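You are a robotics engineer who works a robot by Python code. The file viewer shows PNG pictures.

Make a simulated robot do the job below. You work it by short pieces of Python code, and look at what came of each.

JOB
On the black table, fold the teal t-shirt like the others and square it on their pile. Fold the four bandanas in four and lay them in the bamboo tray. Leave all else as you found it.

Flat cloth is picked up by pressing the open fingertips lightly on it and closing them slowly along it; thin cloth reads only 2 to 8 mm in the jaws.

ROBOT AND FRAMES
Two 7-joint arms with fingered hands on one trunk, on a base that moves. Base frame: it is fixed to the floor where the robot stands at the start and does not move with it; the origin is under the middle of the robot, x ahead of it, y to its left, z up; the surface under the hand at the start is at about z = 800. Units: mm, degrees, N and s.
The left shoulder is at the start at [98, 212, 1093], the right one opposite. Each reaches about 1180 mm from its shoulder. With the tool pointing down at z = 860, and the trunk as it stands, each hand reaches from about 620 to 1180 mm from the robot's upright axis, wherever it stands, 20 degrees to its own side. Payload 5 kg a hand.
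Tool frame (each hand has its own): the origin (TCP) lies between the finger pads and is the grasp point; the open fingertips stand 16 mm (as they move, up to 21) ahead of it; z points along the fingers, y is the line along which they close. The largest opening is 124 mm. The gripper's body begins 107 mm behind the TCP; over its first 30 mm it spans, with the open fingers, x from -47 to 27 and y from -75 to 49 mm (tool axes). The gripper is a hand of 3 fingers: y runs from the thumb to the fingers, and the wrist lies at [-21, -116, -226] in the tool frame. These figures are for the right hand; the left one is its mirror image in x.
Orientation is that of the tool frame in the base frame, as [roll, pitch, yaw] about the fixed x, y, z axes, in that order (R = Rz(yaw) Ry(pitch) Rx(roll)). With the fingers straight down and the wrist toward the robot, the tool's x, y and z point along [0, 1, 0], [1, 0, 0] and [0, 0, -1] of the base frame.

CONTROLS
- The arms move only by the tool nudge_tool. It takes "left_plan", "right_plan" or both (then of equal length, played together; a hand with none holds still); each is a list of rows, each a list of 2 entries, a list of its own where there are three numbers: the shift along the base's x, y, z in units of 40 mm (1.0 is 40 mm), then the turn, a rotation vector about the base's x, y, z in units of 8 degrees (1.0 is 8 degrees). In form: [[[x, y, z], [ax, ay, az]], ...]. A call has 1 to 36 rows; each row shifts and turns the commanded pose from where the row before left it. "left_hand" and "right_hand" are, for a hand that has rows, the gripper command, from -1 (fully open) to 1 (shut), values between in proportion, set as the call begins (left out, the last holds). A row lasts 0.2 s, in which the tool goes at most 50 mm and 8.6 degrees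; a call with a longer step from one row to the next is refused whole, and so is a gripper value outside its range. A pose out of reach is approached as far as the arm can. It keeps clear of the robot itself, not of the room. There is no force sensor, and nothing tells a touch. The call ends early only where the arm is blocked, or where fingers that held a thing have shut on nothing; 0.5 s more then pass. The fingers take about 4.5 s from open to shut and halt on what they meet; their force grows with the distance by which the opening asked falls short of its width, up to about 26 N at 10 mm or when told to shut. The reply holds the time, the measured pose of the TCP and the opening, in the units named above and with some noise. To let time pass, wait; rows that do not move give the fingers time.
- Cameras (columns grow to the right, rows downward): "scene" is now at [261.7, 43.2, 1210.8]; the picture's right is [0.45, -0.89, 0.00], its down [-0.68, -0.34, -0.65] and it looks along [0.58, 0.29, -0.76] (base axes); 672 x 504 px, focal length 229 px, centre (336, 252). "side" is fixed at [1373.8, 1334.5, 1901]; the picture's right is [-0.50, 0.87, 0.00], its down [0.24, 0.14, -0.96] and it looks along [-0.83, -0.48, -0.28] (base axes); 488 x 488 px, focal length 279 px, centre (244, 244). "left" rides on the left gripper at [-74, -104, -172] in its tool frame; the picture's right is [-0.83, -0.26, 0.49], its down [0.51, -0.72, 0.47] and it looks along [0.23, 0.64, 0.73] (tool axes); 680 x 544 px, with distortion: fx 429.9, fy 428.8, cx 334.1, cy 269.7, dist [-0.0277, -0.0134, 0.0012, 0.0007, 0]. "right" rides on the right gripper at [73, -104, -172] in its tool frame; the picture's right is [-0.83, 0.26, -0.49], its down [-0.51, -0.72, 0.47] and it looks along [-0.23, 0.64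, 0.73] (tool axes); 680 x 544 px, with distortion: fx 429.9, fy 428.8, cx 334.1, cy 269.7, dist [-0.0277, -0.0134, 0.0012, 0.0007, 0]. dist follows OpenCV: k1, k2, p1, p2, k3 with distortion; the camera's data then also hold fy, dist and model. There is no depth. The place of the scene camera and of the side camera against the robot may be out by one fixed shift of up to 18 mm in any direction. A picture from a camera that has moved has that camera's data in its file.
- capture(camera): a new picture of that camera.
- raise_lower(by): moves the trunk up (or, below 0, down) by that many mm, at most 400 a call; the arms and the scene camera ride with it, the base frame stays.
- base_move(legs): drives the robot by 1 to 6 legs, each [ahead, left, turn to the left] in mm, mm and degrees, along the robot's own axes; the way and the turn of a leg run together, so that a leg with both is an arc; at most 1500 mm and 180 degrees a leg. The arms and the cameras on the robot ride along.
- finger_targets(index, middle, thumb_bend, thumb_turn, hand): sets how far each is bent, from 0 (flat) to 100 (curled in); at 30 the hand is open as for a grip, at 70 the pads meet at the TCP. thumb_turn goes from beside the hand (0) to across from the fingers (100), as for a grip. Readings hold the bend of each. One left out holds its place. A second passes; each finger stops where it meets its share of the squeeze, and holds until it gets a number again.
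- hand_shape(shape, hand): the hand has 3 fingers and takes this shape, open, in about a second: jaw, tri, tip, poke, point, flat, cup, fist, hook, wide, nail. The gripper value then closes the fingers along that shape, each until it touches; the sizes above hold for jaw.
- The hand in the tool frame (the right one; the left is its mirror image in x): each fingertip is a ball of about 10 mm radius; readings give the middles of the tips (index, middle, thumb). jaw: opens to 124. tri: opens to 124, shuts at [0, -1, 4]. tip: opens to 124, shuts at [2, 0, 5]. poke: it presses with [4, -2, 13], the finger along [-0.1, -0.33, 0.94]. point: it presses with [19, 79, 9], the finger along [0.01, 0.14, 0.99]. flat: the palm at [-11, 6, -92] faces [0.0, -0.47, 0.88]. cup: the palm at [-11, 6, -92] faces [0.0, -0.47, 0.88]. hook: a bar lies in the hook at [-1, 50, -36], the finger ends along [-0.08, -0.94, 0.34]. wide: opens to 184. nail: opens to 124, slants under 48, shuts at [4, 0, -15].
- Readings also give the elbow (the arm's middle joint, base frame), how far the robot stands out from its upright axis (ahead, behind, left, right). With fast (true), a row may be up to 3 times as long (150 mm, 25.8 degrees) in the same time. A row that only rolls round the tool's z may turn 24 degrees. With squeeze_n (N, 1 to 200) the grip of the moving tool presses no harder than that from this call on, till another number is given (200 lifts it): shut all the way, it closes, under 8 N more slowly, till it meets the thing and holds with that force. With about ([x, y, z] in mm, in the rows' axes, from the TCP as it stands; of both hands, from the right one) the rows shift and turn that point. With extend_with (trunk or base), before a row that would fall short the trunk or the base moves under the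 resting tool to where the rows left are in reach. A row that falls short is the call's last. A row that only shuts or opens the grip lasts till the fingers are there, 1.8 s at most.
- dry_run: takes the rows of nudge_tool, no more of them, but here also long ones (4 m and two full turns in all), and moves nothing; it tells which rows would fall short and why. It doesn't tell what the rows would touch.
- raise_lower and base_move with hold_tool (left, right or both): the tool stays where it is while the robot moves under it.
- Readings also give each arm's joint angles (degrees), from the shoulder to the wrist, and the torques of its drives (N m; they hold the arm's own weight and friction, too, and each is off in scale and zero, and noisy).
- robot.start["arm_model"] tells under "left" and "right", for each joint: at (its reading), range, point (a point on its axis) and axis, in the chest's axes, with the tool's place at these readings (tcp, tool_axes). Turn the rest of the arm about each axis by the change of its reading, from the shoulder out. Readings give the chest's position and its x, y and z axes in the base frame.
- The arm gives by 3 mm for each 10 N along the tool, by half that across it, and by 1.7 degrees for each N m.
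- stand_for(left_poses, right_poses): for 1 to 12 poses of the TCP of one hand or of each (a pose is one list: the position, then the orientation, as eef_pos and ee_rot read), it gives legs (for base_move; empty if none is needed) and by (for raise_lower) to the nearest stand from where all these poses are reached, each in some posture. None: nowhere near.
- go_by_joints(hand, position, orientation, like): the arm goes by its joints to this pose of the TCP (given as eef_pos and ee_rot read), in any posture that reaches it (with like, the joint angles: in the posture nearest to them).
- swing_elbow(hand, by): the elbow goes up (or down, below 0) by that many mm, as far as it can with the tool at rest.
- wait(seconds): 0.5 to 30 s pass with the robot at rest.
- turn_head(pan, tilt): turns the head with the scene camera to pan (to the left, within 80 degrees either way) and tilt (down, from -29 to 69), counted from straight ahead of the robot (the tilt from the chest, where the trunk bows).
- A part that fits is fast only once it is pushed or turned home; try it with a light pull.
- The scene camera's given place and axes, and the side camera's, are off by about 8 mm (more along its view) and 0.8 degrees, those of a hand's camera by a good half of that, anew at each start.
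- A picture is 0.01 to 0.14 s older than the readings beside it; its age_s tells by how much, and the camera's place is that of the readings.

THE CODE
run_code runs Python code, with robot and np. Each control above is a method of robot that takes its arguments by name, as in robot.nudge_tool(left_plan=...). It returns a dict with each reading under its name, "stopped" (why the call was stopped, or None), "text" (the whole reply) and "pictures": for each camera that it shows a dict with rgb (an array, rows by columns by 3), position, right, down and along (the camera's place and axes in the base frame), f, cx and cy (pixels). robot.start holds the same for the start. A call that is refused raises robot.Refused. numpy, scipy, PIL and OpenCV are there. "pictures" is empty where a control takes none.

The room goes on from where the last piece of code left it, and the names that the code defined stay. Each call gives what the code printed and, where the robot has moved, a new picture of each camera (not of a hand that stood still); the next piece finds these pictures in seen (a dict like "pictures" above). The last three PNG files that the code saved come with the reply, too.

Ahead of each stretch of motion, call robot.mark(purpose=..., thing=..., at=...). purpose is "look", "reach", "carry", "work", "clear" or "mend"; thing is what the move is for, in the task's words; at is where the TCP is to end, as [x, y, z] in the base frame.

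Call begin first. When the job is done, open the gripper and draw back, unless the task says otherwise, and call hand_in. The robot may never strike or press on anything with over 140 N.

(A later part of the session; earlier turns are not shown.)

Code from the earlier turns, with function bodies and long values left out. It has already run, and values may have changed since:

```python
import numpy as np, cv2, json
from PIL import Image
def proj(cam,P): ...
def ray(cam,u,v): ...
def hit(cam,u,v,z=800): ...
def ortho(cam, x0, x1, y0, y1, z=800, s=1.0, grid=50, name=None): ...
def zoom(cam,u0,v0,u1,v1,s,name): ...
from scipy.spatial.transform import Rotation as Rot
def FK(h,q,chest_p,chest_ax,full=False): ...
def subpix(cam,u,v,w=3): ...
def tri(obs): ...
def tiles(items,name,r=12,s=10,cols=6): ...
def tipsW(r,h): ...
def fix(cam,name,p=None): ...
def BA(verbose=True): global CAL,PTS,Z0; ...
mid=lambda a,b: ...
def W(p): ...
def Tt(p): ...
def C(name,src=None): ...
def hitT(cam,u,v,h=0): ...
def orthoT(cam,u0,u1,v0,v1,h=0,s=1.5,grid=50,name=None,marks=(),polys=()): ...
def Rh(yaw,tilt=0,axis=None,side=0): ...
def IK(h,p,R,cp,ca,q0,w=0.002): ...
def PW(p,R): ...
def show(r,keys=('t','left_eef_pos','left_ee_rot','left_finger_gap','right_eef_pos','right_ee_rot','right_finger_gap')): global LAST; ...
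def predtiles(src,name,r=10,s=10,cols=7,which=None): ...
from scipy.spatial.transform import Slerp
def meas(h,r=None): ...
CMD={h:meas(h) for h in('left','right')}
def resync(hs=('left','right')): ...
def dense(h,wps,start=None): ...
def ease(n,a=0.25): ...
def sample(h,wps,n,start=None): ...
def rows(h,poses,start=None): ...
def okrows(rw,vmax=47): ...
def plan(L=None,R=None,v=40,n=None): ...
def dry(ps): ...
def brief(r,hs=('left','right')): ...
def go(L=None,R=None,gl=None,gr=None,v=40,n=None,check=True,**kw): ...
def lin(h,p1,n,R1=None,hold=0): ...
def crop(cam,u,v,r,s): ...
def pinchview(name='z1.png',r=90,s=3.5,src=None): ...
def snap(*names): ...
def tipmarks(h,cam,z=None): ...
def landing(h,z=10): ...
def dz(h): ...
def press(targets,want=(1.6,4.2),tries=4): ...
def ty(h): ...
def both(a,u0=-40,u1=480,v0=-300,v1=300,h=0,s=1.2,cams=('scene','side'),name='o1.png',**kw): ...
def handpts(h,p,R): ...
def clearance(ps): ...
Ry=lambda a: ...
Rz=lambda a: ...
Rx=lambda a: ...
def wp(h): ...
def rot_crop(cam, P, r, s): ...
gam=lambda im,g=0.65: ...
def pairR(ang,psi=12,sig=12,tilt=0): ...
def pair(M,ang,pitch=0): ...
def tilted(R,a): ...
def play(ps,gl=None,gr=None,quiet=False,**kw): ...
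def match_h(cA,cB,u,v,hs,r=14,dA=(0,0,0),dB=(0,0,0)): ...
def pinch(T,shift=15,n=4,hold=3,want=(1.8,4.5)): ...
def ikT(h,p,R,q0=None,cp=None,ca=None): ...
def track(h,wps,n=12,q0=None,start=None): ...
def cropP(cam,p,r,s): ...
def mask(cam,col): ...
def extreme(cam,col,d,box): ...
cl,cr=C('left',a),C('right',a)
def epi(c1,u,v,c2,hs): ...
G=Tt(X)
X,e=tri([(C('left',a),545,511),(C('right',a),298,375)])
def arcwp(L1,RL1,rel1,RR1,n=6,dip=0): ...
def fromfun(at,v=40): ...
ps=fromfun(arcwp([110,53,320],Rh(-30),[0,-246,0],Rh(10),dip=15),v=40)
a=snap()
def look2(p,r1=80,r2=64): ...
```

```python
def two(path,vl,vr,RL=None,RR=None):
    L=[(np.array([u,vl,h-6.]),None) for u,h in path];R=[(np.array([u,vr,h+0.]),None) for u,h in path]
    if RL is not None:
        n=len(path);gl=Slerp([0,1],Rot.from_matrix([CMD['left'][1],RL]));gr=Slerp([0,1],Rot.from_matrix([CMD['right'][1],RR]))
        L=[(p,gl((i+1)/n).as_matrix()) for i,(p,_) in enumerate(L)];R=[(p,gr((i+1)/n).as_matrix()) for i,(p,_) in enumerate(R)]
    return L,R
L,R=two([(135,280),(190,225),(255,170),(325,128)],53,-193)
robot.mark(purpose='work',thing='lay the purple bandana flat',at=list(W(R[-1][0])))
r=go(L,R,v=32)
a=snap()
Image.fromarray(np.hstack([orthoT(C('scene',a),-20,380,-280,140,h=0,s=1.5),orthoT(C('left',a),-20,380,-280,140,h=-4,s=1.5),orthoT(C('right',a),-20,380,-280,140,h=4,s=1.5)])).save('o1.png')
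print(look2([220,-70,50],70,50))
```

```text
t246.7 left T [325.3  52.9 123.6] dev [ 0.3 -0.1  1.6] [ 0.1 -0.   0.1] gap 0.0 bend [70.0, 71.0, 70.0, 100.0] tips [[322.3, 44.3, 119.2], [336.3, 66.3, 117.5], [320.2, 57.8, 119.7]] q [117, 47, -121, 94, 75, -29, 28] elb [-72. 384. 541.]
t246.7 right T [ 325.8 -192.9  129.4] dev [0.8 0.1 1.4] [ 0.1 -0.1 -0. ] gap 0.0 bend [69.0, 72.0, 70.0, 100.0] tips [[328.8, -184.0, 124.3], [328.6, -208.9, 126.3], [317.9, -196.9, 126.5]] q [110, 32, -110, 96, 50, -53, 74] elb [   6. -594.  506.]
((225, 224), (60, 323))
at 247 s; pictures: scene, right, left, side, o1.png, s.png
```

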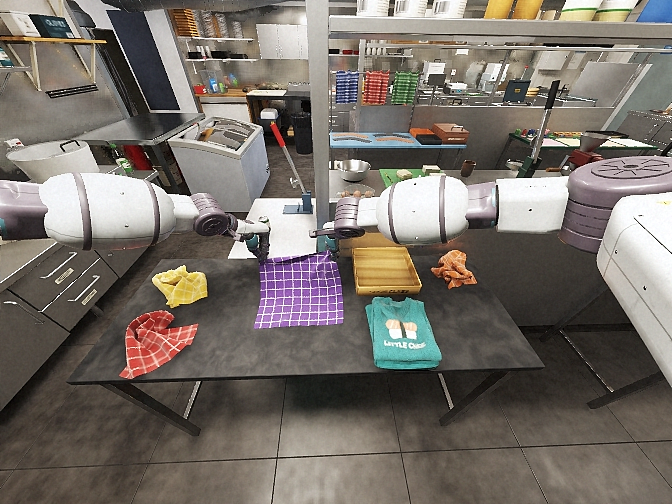

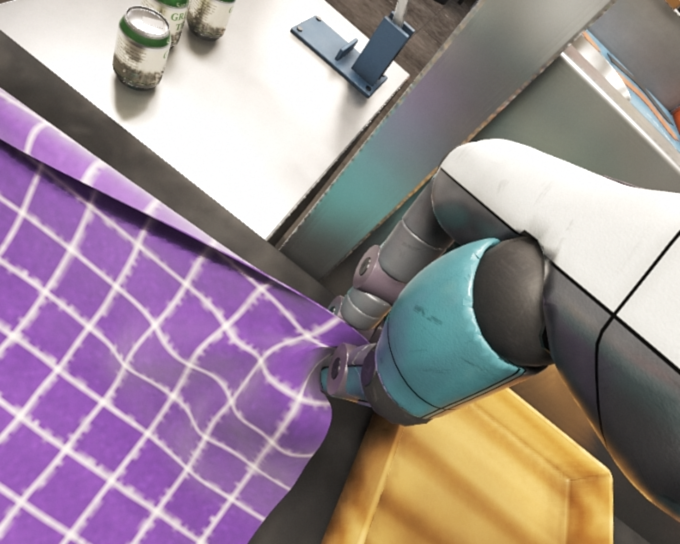

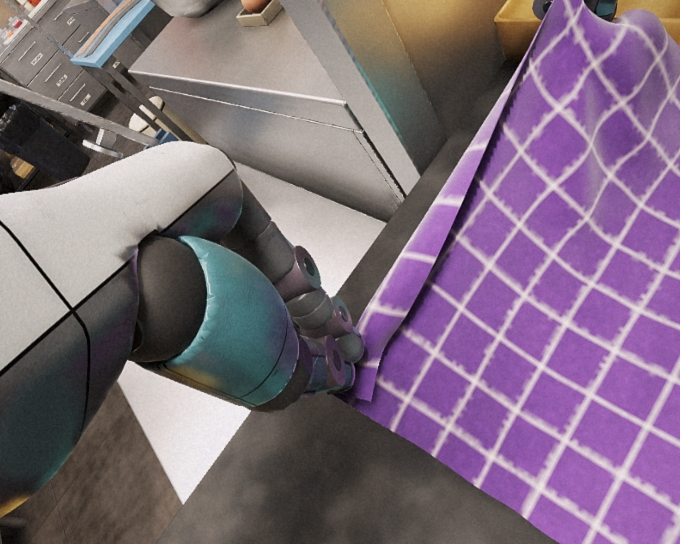

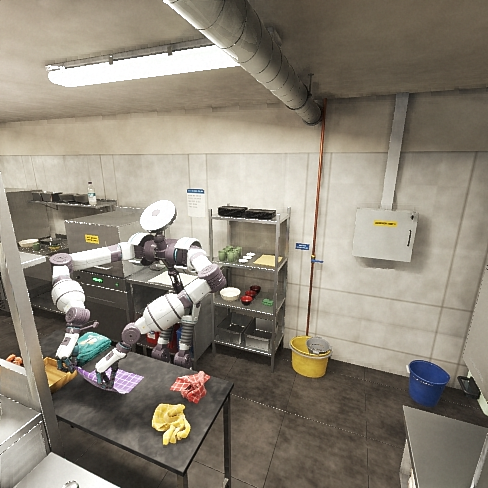

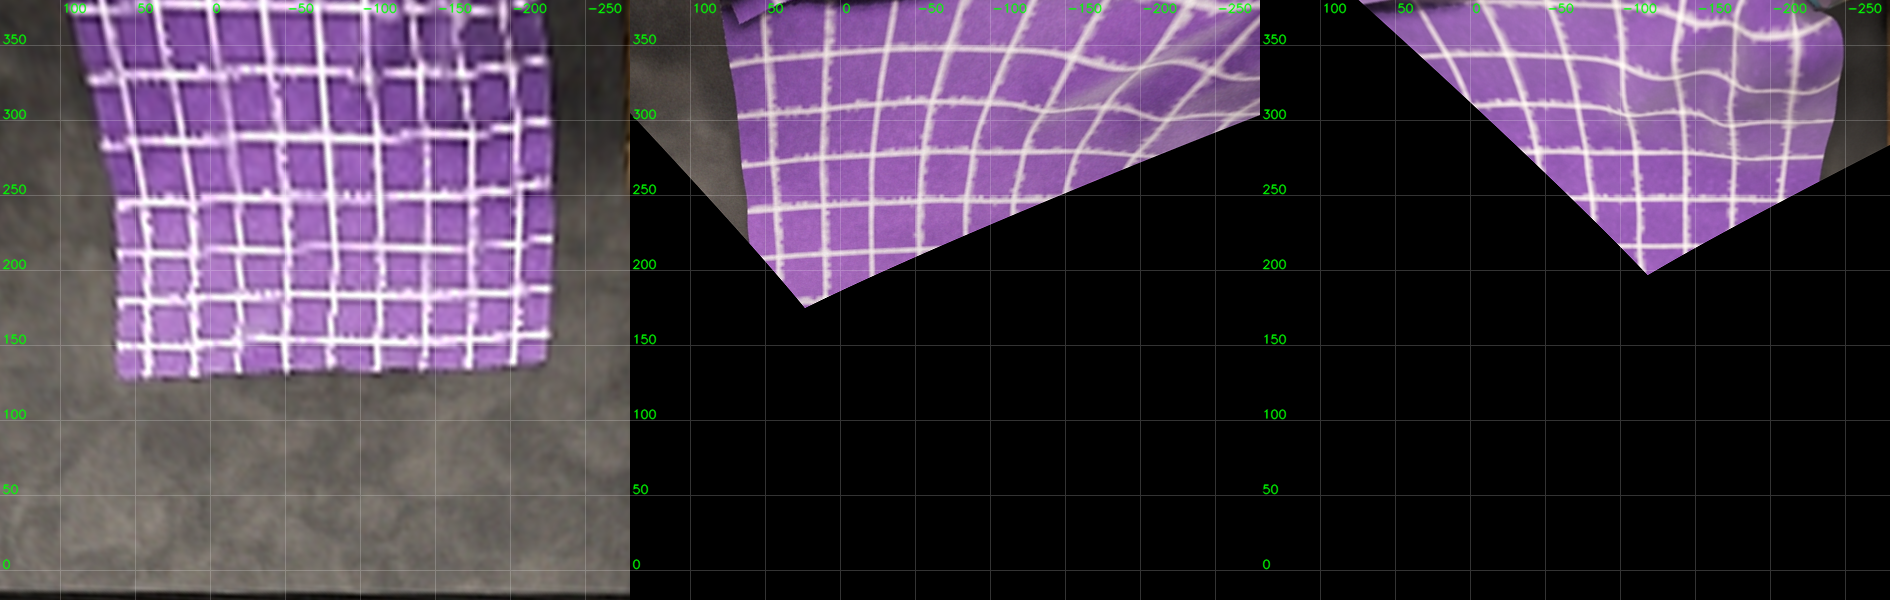

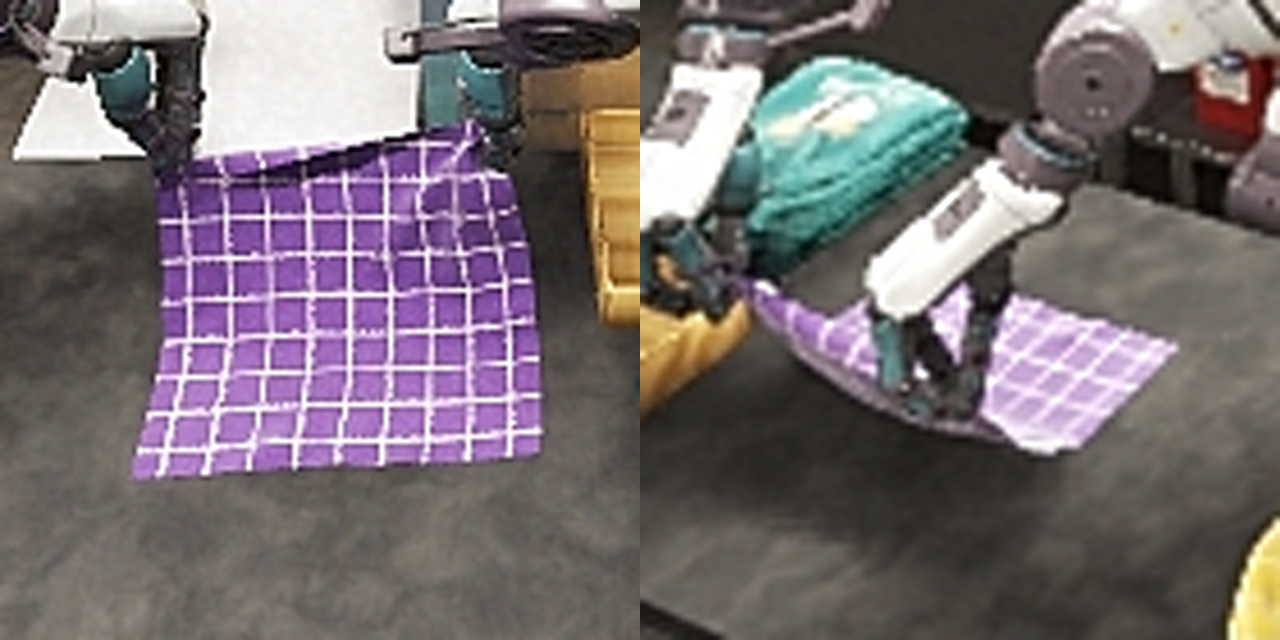

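```python
L=[(np.array([268,48,128.]),Rh(-32)),(np.array([210,42,108.]),Rh(-35)),(np.array([172,38,76.]),Rh(-38)),(np.array([157,36,52.]),Rh(-38))]
R=[(np.array([274,-197,130.]),Rh(12,4)),(np.array([217,-203,110.]),Rh(14,10)),(np.array([179,-207,78.]),Rh(15,16)),(np.array([164,-209,55.]),Rh(15,20))]
robot.mark(purpose='work',thing='fold the purple bandana in half',at=list(W(np.array([156,-209,28.]))))
r=go(L,R,v=28)
a=snap()
Image.fromarray(np.hstack([orthoT(C('scene',a),60,340,-280,120,h=0,s=1.6),orthoT(C('left',a),60,340,-280,120,h=-4,s=1.6),orthoT(C('right',a),60,340,-280,120,h=4,s=1.6)])).save('o1.png')
print(look2([200,-80,30],70,40))
```

```text
t249.7 left T [157.4  36.6  51.8] dev [ 0.4  0.6 -0.2] [0.1 0.  0.1] gap 0.0 bend [70.0, 71.0, 70.0, 100.0] tips [[153.2, 28.4, 47.4], [170.0, 48.3, 45.7], [154.4, 41.9, 48.2]] q [109, 58, -121, 115, 48, -30, 43] elb [-140.  444.  492.]
t249.7 right T [ 164.4 -208.7   53.9] dev [ 0.4  0.3 -1.1] [ 0.1 -0.2 -0.3] gap 0.0 bend [70.0, 72.0, 70.0, 100.0] tips [[168.1, -199.1, 50.7], [169.6, -224.1, 51.0], [158.1, -212.0, 47.0]] q [94, 44, -113, 122, -2, -64, 99] elb [ -70. -680.  401.]
((228, 232), (72, 333))
at 250 s; pictures: scene, right, left, side, o1.png, s.png
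```

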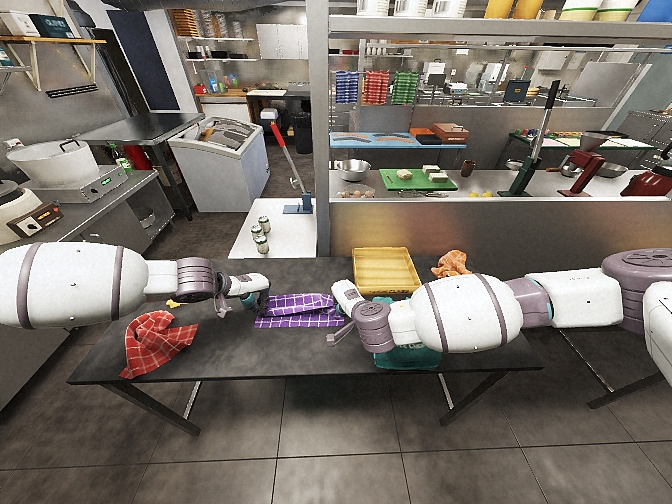

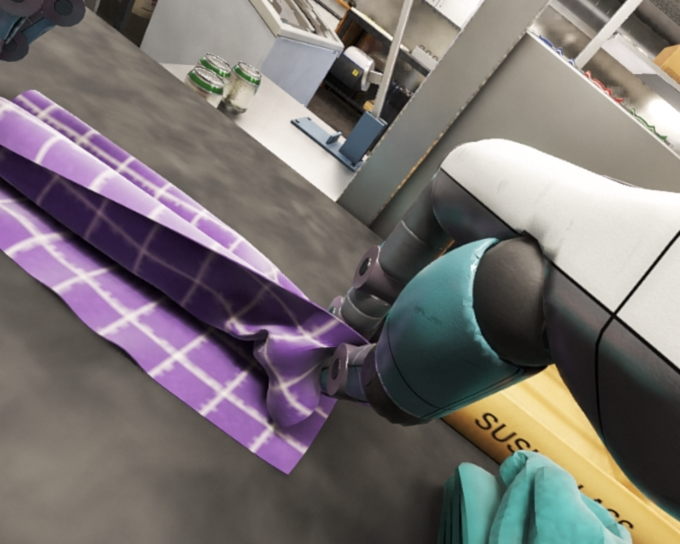

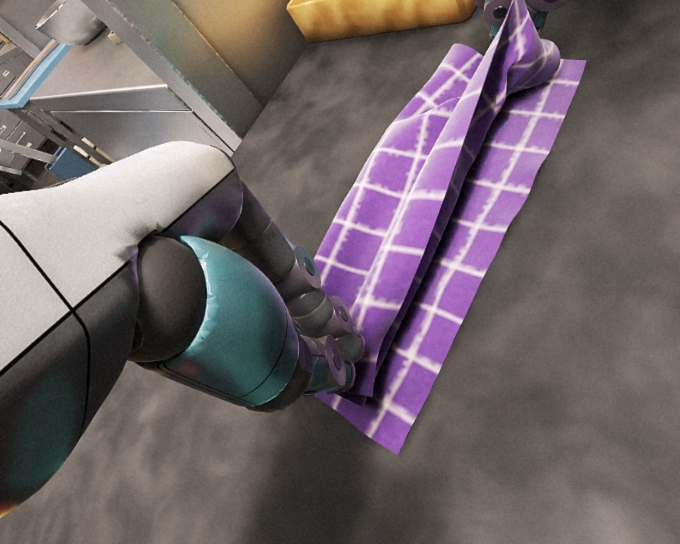

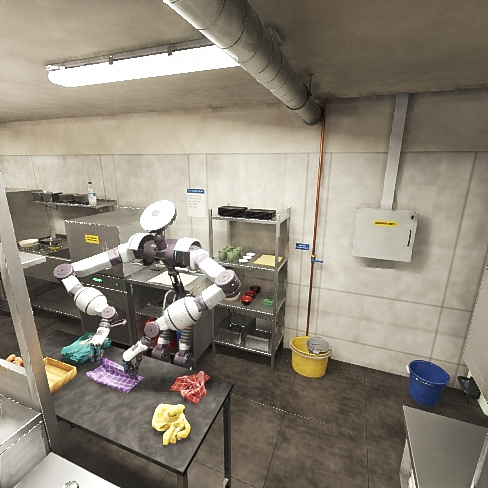

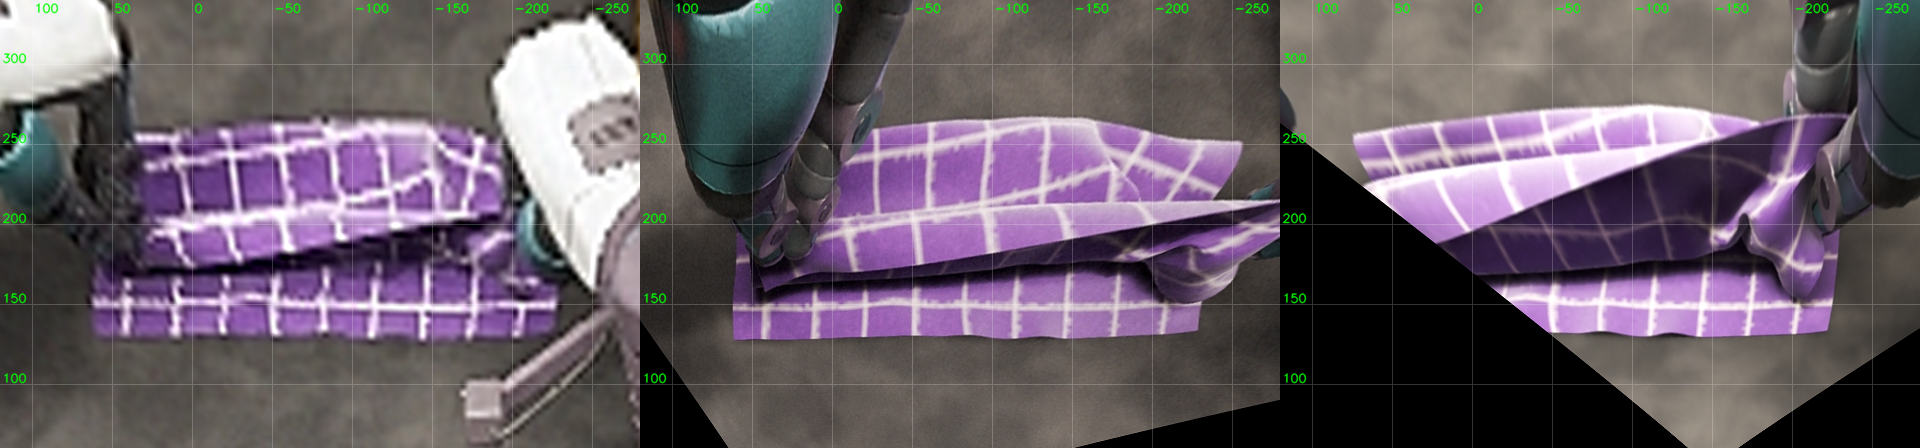

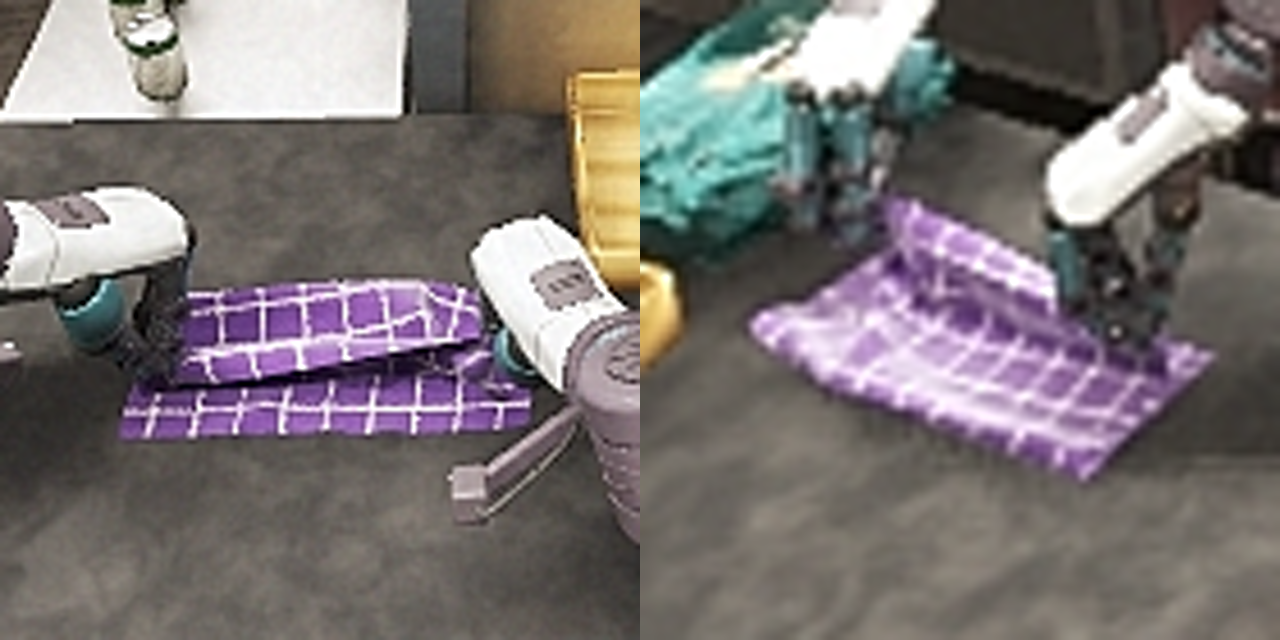

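```python
robot.mark(purpose='mend',thing='re-lay the purple bandana so that the crease is in the middle',at=list(W(np.array([162,-209,36.]))))
L=[(np.array([215,37,100.]),Rh(-36)),(np.array([296,36,110.]),Rh(-35))]
R=[(np.array([220,-208,104.]),Rh(14,10,side=-5)),(np.array([300,-208,114.]),Rh(14,4,side=-12))]
ps=plan(L,R,v=32);print(clearance(ps))
r=go(L,R,v=32,quiet=True)
a=snap()
im1=orthoT(C('scene',a),60,340,-280,120,h=0,s=1.6)
L=[(np.array([262,36,72.]),Rh(-36)),(np.array([215,36,42.]),Rh(-37)),(np.array([175,36,30.]),Rh(-38))]
R=[(np.array([266,-208,78.]),Rh(14,10,side=-12)),(np.array([219,-208,48.]),Rh(15,16,side=-12)),(np.array([179,-208,37.]),Rh(15,20,side=-12))]
r=go(L,R,v=26)
a=snap()
Image.fromarray(np.hstack([orthoT(C('scene',a),60,340,-280,120,h=0,s=1.6),orthoT(C('left',a),60,340,-280,120,h=-4,s=1.6),orthoT(C('right',a),60,340,-280,120,h=4,s=1.6)])).save('o1.png')
print(look2([200,-80,30],70,40))
```

```text
[157, 156, 152, 142, 134, 125, 121]
t254.9 left T [175.   36.2  30.5] dev [0.  0.2 0.5] [ 0.  -0.1  0.1] gap 0.0 bend [70.0, 71.0, 70.0, 100.0] tips [[170.8, 28.1, 26.1], [187.7, 47.9, 24.4], [172.1, 41.6, 26.9]] q [107, 56, -120, 111, 48, -28, 42] elb [-127.  434.  480.]
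t254.9 right T [ 179.7 -207.5   37.3] dev [0.7 0.5 0.3] [ 0.1 -0.1  0. ] gap 0.0 bend [70.0, 72.0, 70.0, 100.0] tips [[182.8, -199.2, 32.4], [183.8, -223.5, 37.6], [173.7, -212.9, 30.7]] q [96, 37, -118, 119, 0, -76, 97] elb [ -28. -627.  406.]
((228, 232), (72, 333))
at 255 s; pictures: scene, right, left, side, o1.png, s.png
```

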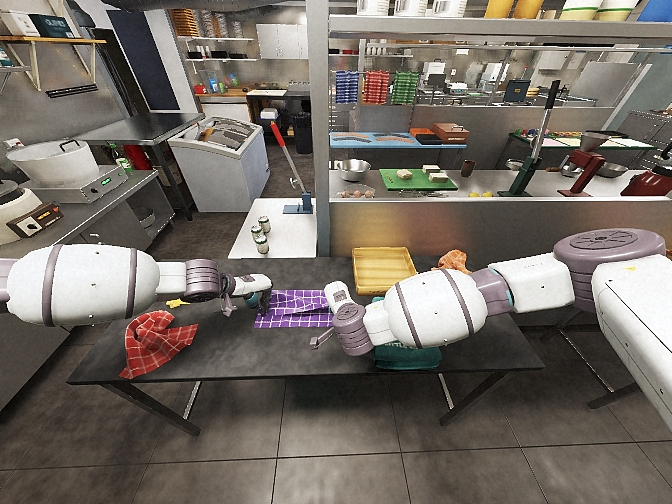

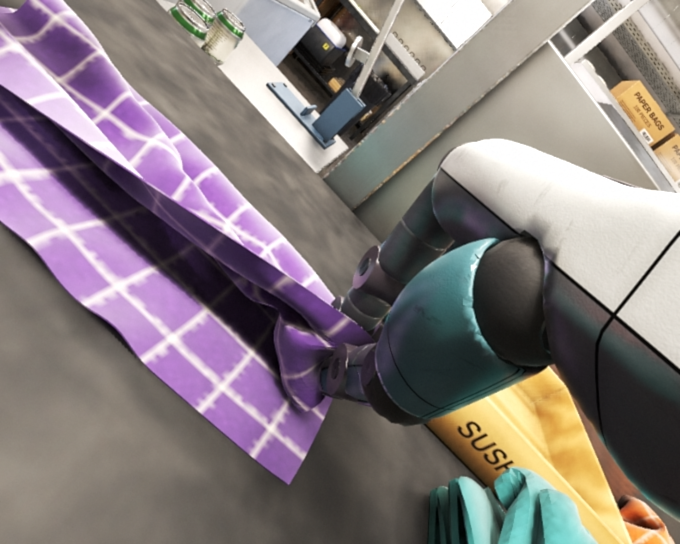

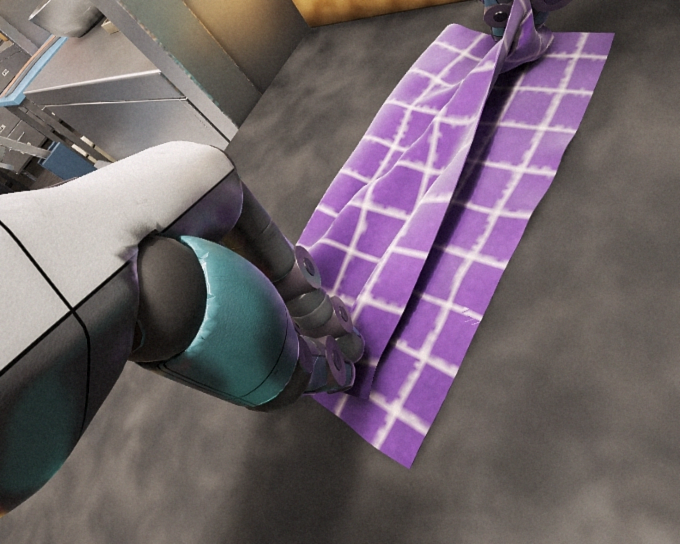

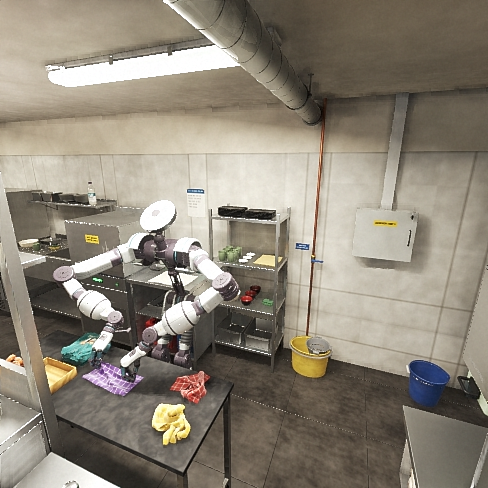

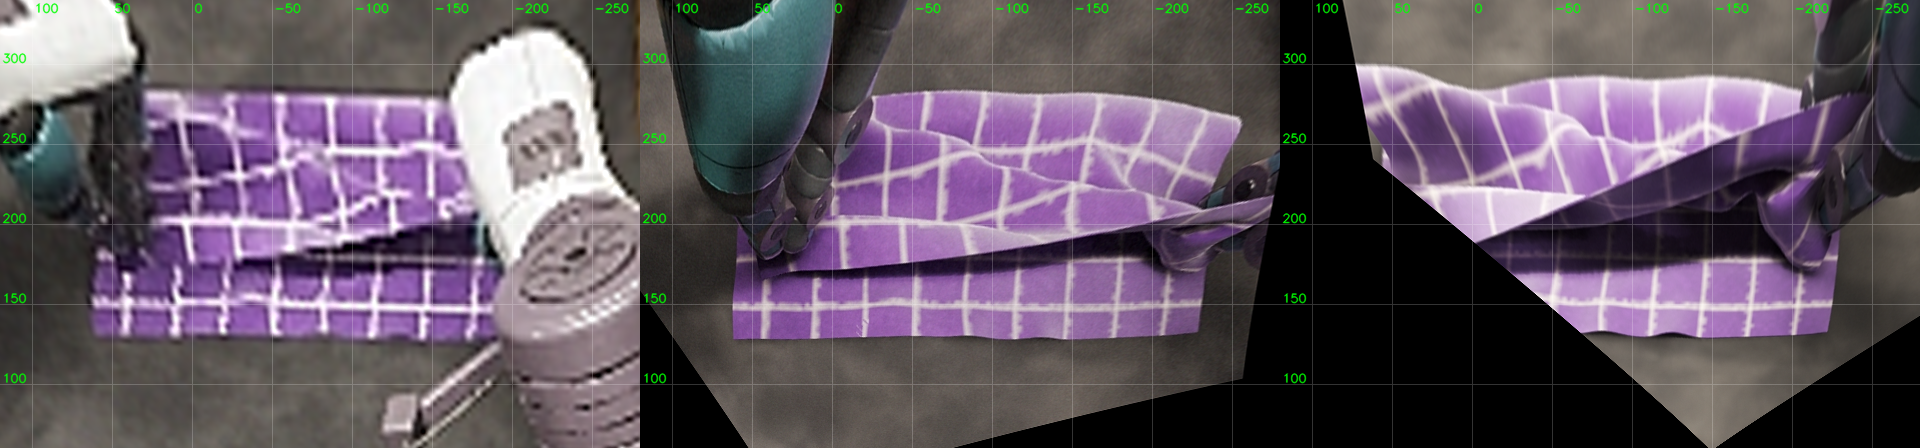

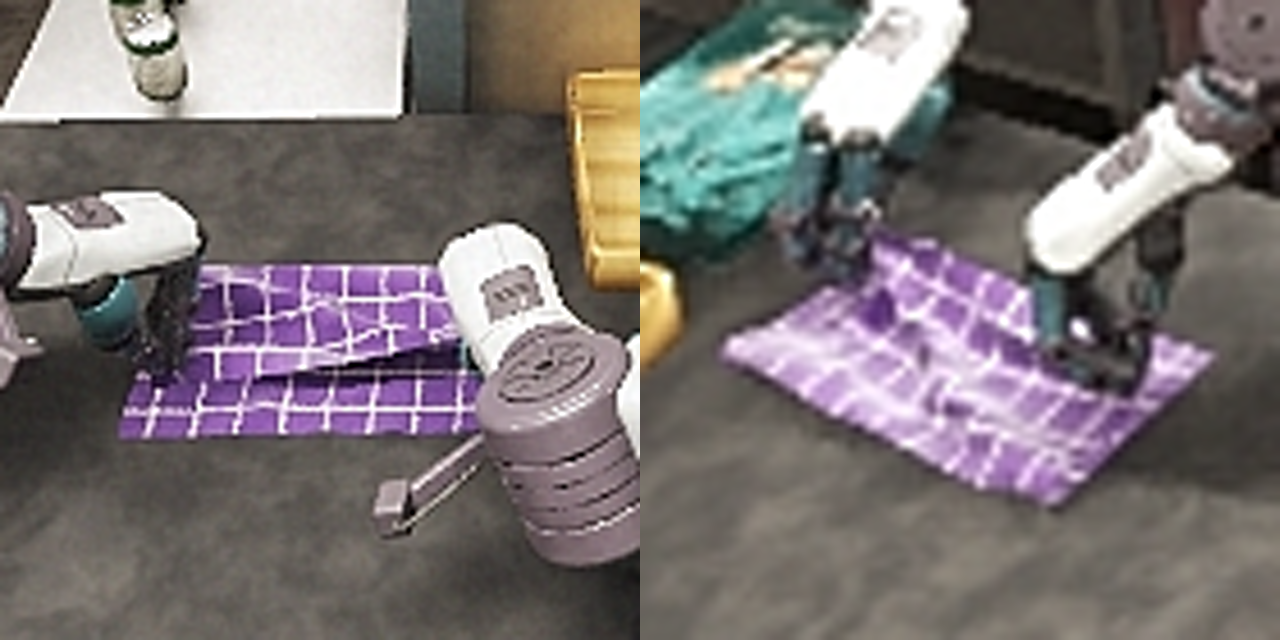

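```python
robot.mark(purpose='work',thing='finish the first fold of the purple bandana',at=list(W(np.array([158,-211,30.]))))
r=go([(np.array([152,36,19.]),None)],[(np.array([158,-211,30.]),None)],v=14,quiet=True)
a=snap('left','right')
Image.fromarray(np.hstack([a['left']['rgb'],a['right']['rgb']])).save('h.png')
Image.fromarray(np.hstack([orthoT(C('left',a),60,340,-280,120,h=-4,s=1.6),orthoT(C('right',a),60,340,-280,120,h=4,s=1.6)])).save('o1.png')
```

```text
at 256 s; pictures: scene, right, left, side, h.png, o1.png
```

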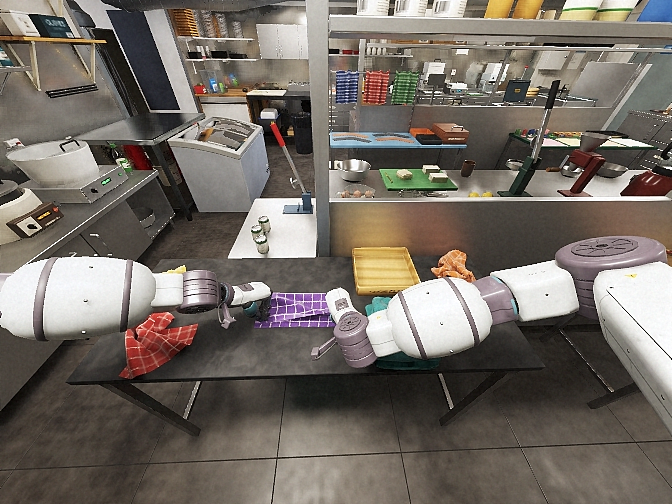

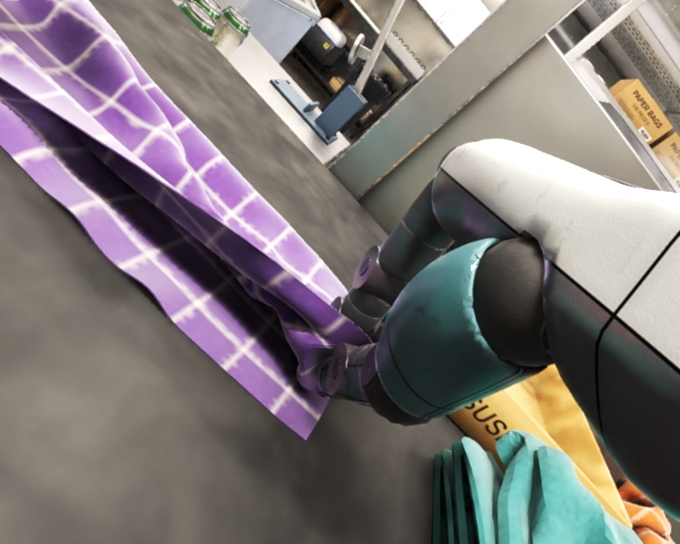

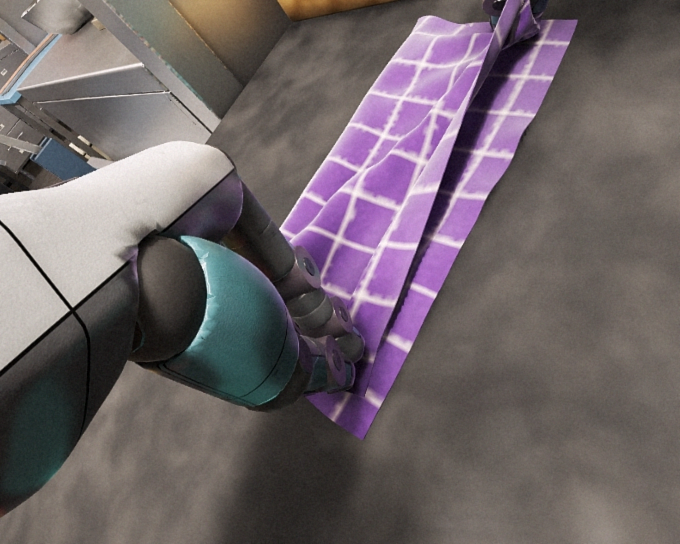

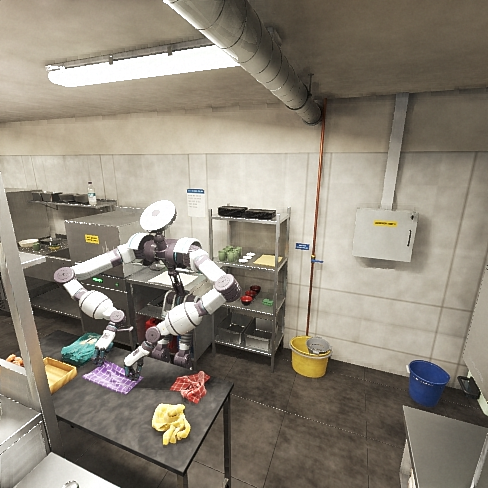

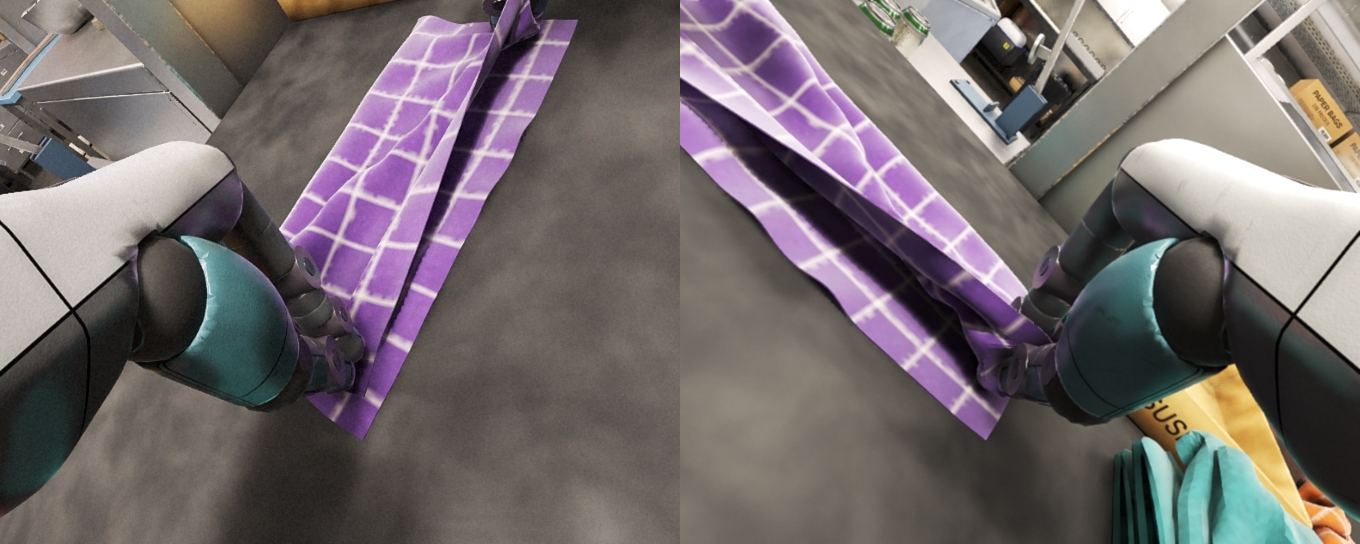

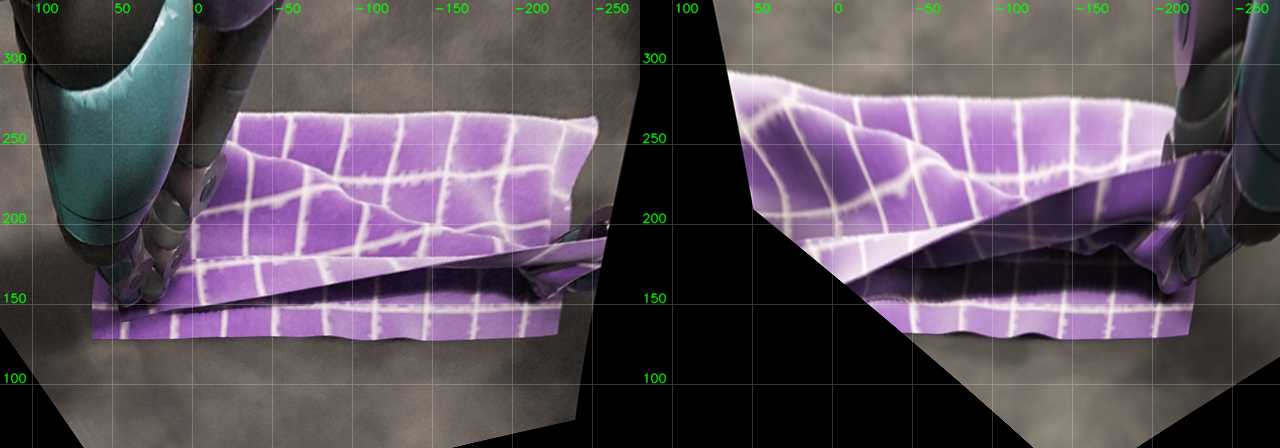

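```python
robot.mark(purpose='clear',thing='purple bandana, first fold',at=list(W(np.array([110,-205,90.]))))
pl,pr=CMD['left'][0],CMD['right'][0]
ps={'left':lin('left',pl,1,hold=2),'right':lin('right',pr,1,hold=2)}
L=[(pl+[-20,14,0],None),(pl+[-38,28,8],None),(np.array([95,95,85.]),Rh(-45))]
R=[(pr+[-22,-7,0],None),(pr+[-42,-12,8],None),(np.array([105,-205,100.]),Rh(25,12,side=-5))]
p2=plan(L,R,v=26)
for h in ps: ps[h]+=p2[h]
r=play(ps,0.72,0.72)
a=snap()
Image.fromarray(np.hstack([orthoT(C('scene',a),60,340,-280,120,h=3,s=1.6),orthoT(C('left',a),60,340,-280,120,h=0,s=1.6),orthoT(C('right',a),60,340,-280,120,h=8,s=1.6)])).save('o1.png')
print(look2([200,-80,30],70,40))
```

```text
t259.1 left T [94.6 95.1 85.3] dev [-0.4  0.1  0.3] [-0.1 -0.2 -0.1] gap 18.1 bend [64.0, 64.0, 64.0, 100.0] tips [[101.5, 76.7, 79.7], [118.7, 92.0, 80.1], [80.5, 109.0, 82.1]] q [114, 70, -123, 122, 62, -29, 18] elb [-230.  495.  507.]
t259.1 right T [ 105.2 -204.3  100.9] dev [0.2 0.7 0.9] [ 0.2 -0.2 -0.2] gap 18.5 bend [64.0, 64.0, 64.0, 100.0] tips [[118.5, -189.1, 98.1], [129.2, -210.8, 100.9], [88.1, -212.3, 93.5]] q [105, 45, -118, 131, 12, -64, 89] elb [ -57. -683.  469.]
((228, 232), (72, 333))
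at 259 s; pictures: scene, right, left, side, o1.png, s.png
```

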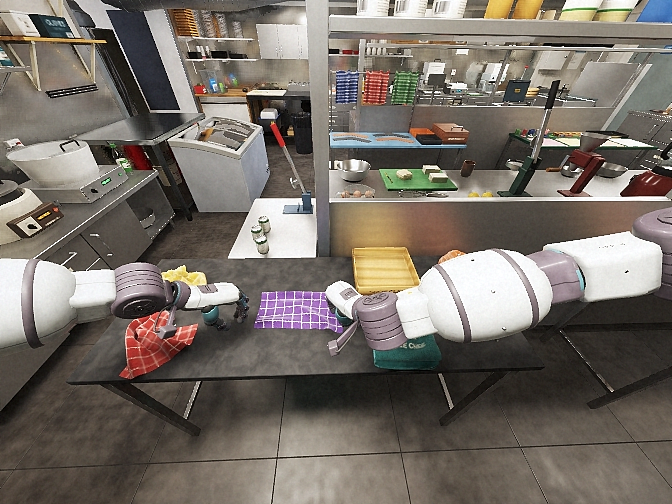

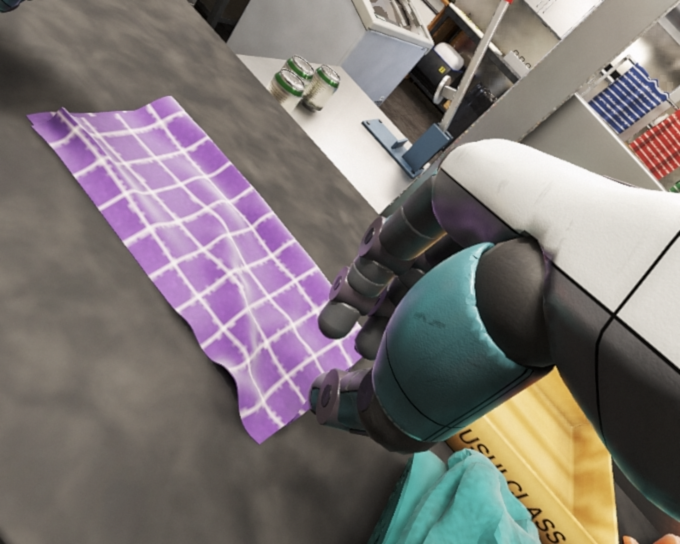

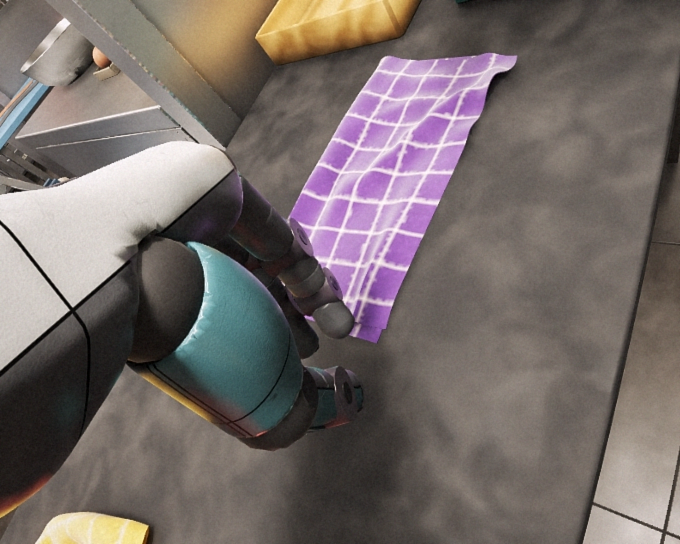

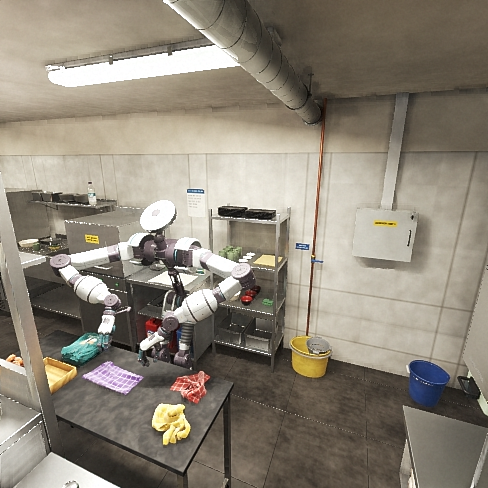

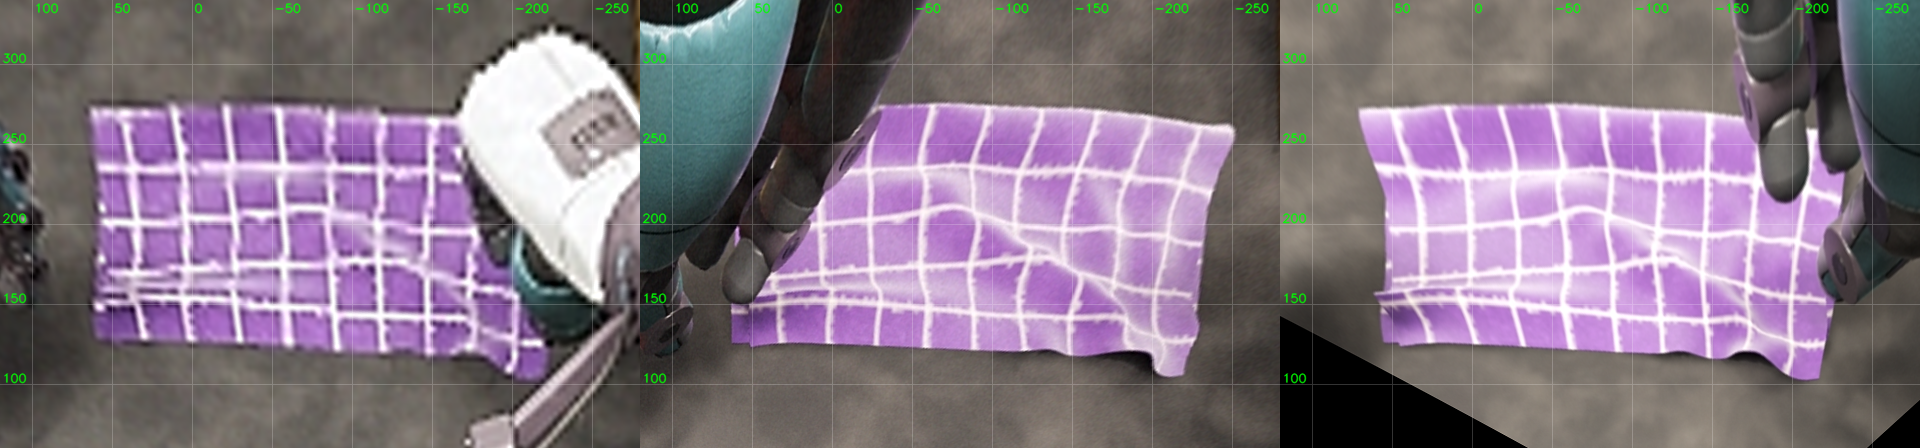

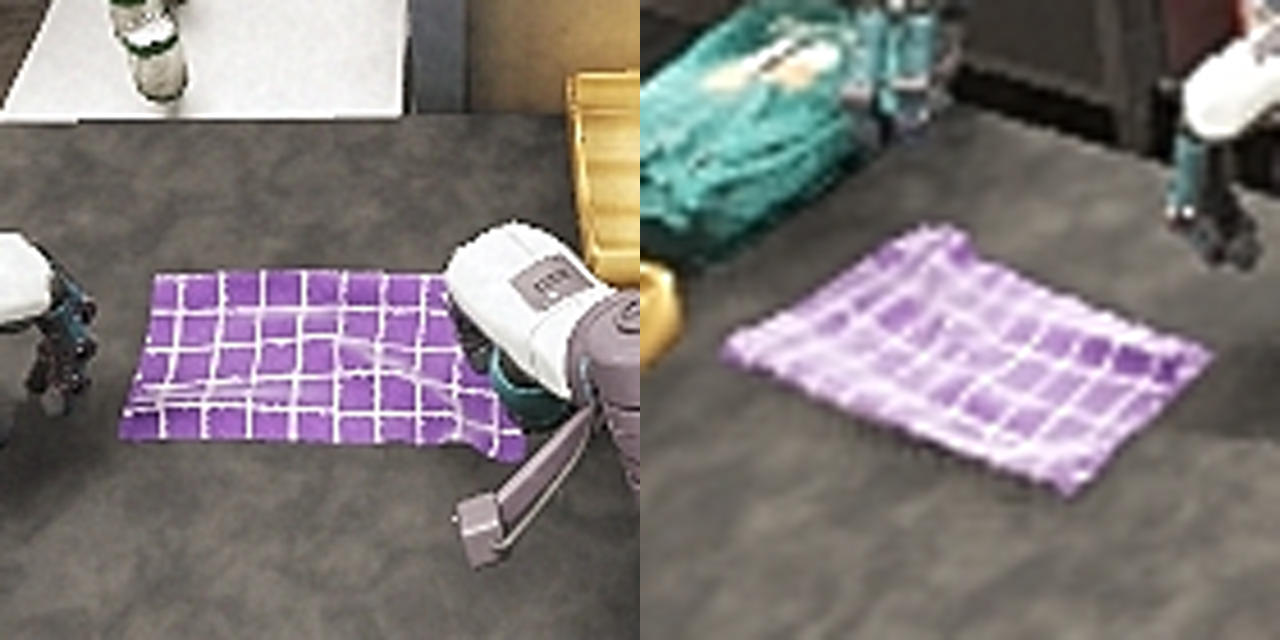

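```python
def midR(sl,sr): return Rh(-90,0,side=sl),Rh(90,0,side=-sr)   # sl,sr>0: wrist leans toward the robot
for near in('left','right'):
  for sn,sf in((12,0),(14,6),(18,10)):
    sl,sr=(sn,sf) if near=='left' else (sf,sn)
    RL,RR=midR(sl,sr);ul,ur=(146,244) if near=='left' else (244,146)
    P={'left':[(np.array([ul,-84,10.]),RL)],'right':[(np.array([ur,-82,17.]),RR)]}
    out=[near,sn,sf,clearance(P)]
    for h,u,R_ in(('left',ul,RL),('right',ur,RR)):
        wp=[(np.array([u,-83,60.]),R_),(np.array([u,-83,15.]),R_),(np.array([u+60,-120,180.]),R_),(np.array([u+168,-280,150.]),R_),(np.array([u+168,-447,30.]),R_)]
        q,e,m=track(h,wp,n=20);pts,rad=handpts(h,*wp[-1])
        out+=[h,round(e,1),round(m),q.round(0).tolist(),'umax',(pts[:,0]+rad).max().round(0)]
    print(out)
a0=a
Image.fromarray(np.hstack([crop(a['side'],50,350,70,4.5),crop(a['scene'],385,240,70,4.5)])).save('s.png')
for uu in (480,500): print([ (h,proj(C('scene',a),W(np.array([uu,-400,h]))).round(0)) for h in (150,200,250,300)])
```

```text
['left', 12, 0, [39], 'left', np.float64(0.0), 21, [98.0, -2.0, -106.0, 56.0, 106.0, -34.0, -46.0], 'umax', np.float64(343.0), 'right', np.float64(0.0), 14, [94.0, 26.0, -97.0, 28.0, 134.0, -74.0, -100.0], 'umax', np.float64(488.0)]
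['left', 14, 6, [32], 'left', np.float64(0.0), 19, [98.0, -1.0, -107.0, 58.0, 102.0, -32.0, -43.0], 'umax', np.float64(336.0), 'right', np.float64(0.0), 14, [96.0, 32.0, -102.0, 41.0, 138.0, -63.0, -100.0], 'umax', np.float64(464.0)]
['left', 18, 10, [32], 'left', np.float64(0.0), 15, [99.0, -0.0, -109.0, 62.0, 95.0, -28.0, -37.0], 'umax', np.float64(336.0), 'right', np.float64(0.0), 14, [95.0, 35.0, -99.0, 47.0, 134.0, -59.0, -100.0], 'umax', np.float64(448.0)]
['right', 12, 0, [39], 'left', np.float64(31.0), 3, [92.0, -20.0, -95.0, 9.0, 124.0, -53.0, -77.0], 'umax', np.float64(488.0), 'right', np.float64(0.0), 13, [97.0, 50.0, -104.0, 75.0, 129.0, -46.0, -91.0], 'umax', np.float64(343.0)]
['right', 14, 6, [31], 'left', np.float64(17.6), 3, [92.0, -20.0, -93.0, 9.0, 120.0, -51.0, -79.0], 'umax', np.float64(464.0), 'right', np.float64(0.0), 13, [97.0, 51.0, -103.0, 76.0, 127.0, -44.0, -92.0], 'umax', np.float64(336.0)]
['right', 18, 10, [31], 'left', np.float64(8.7), 3, [92.0, -20.0, -91.0, 9.0, 117.0, -50.0, -80.0], 'umax', np.float64(448.0), 'right', np.float64(0.0), 13, [98.0, 52.0, -105.0, 79.0, 128.0, -39.0, -94.0], 'umax', np.float64(336.0)]
[(150, array([383., 224.])), (200, array([385., 213.])), (250, array([387., 202.])), (300, array([389., 189.]))]
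[(150, array([382., 221.])), (200, array([384., 211.])), (250, array([386., 199.])), (300, array([388., 187.]))]
at 259 s; pictures: s.png
```

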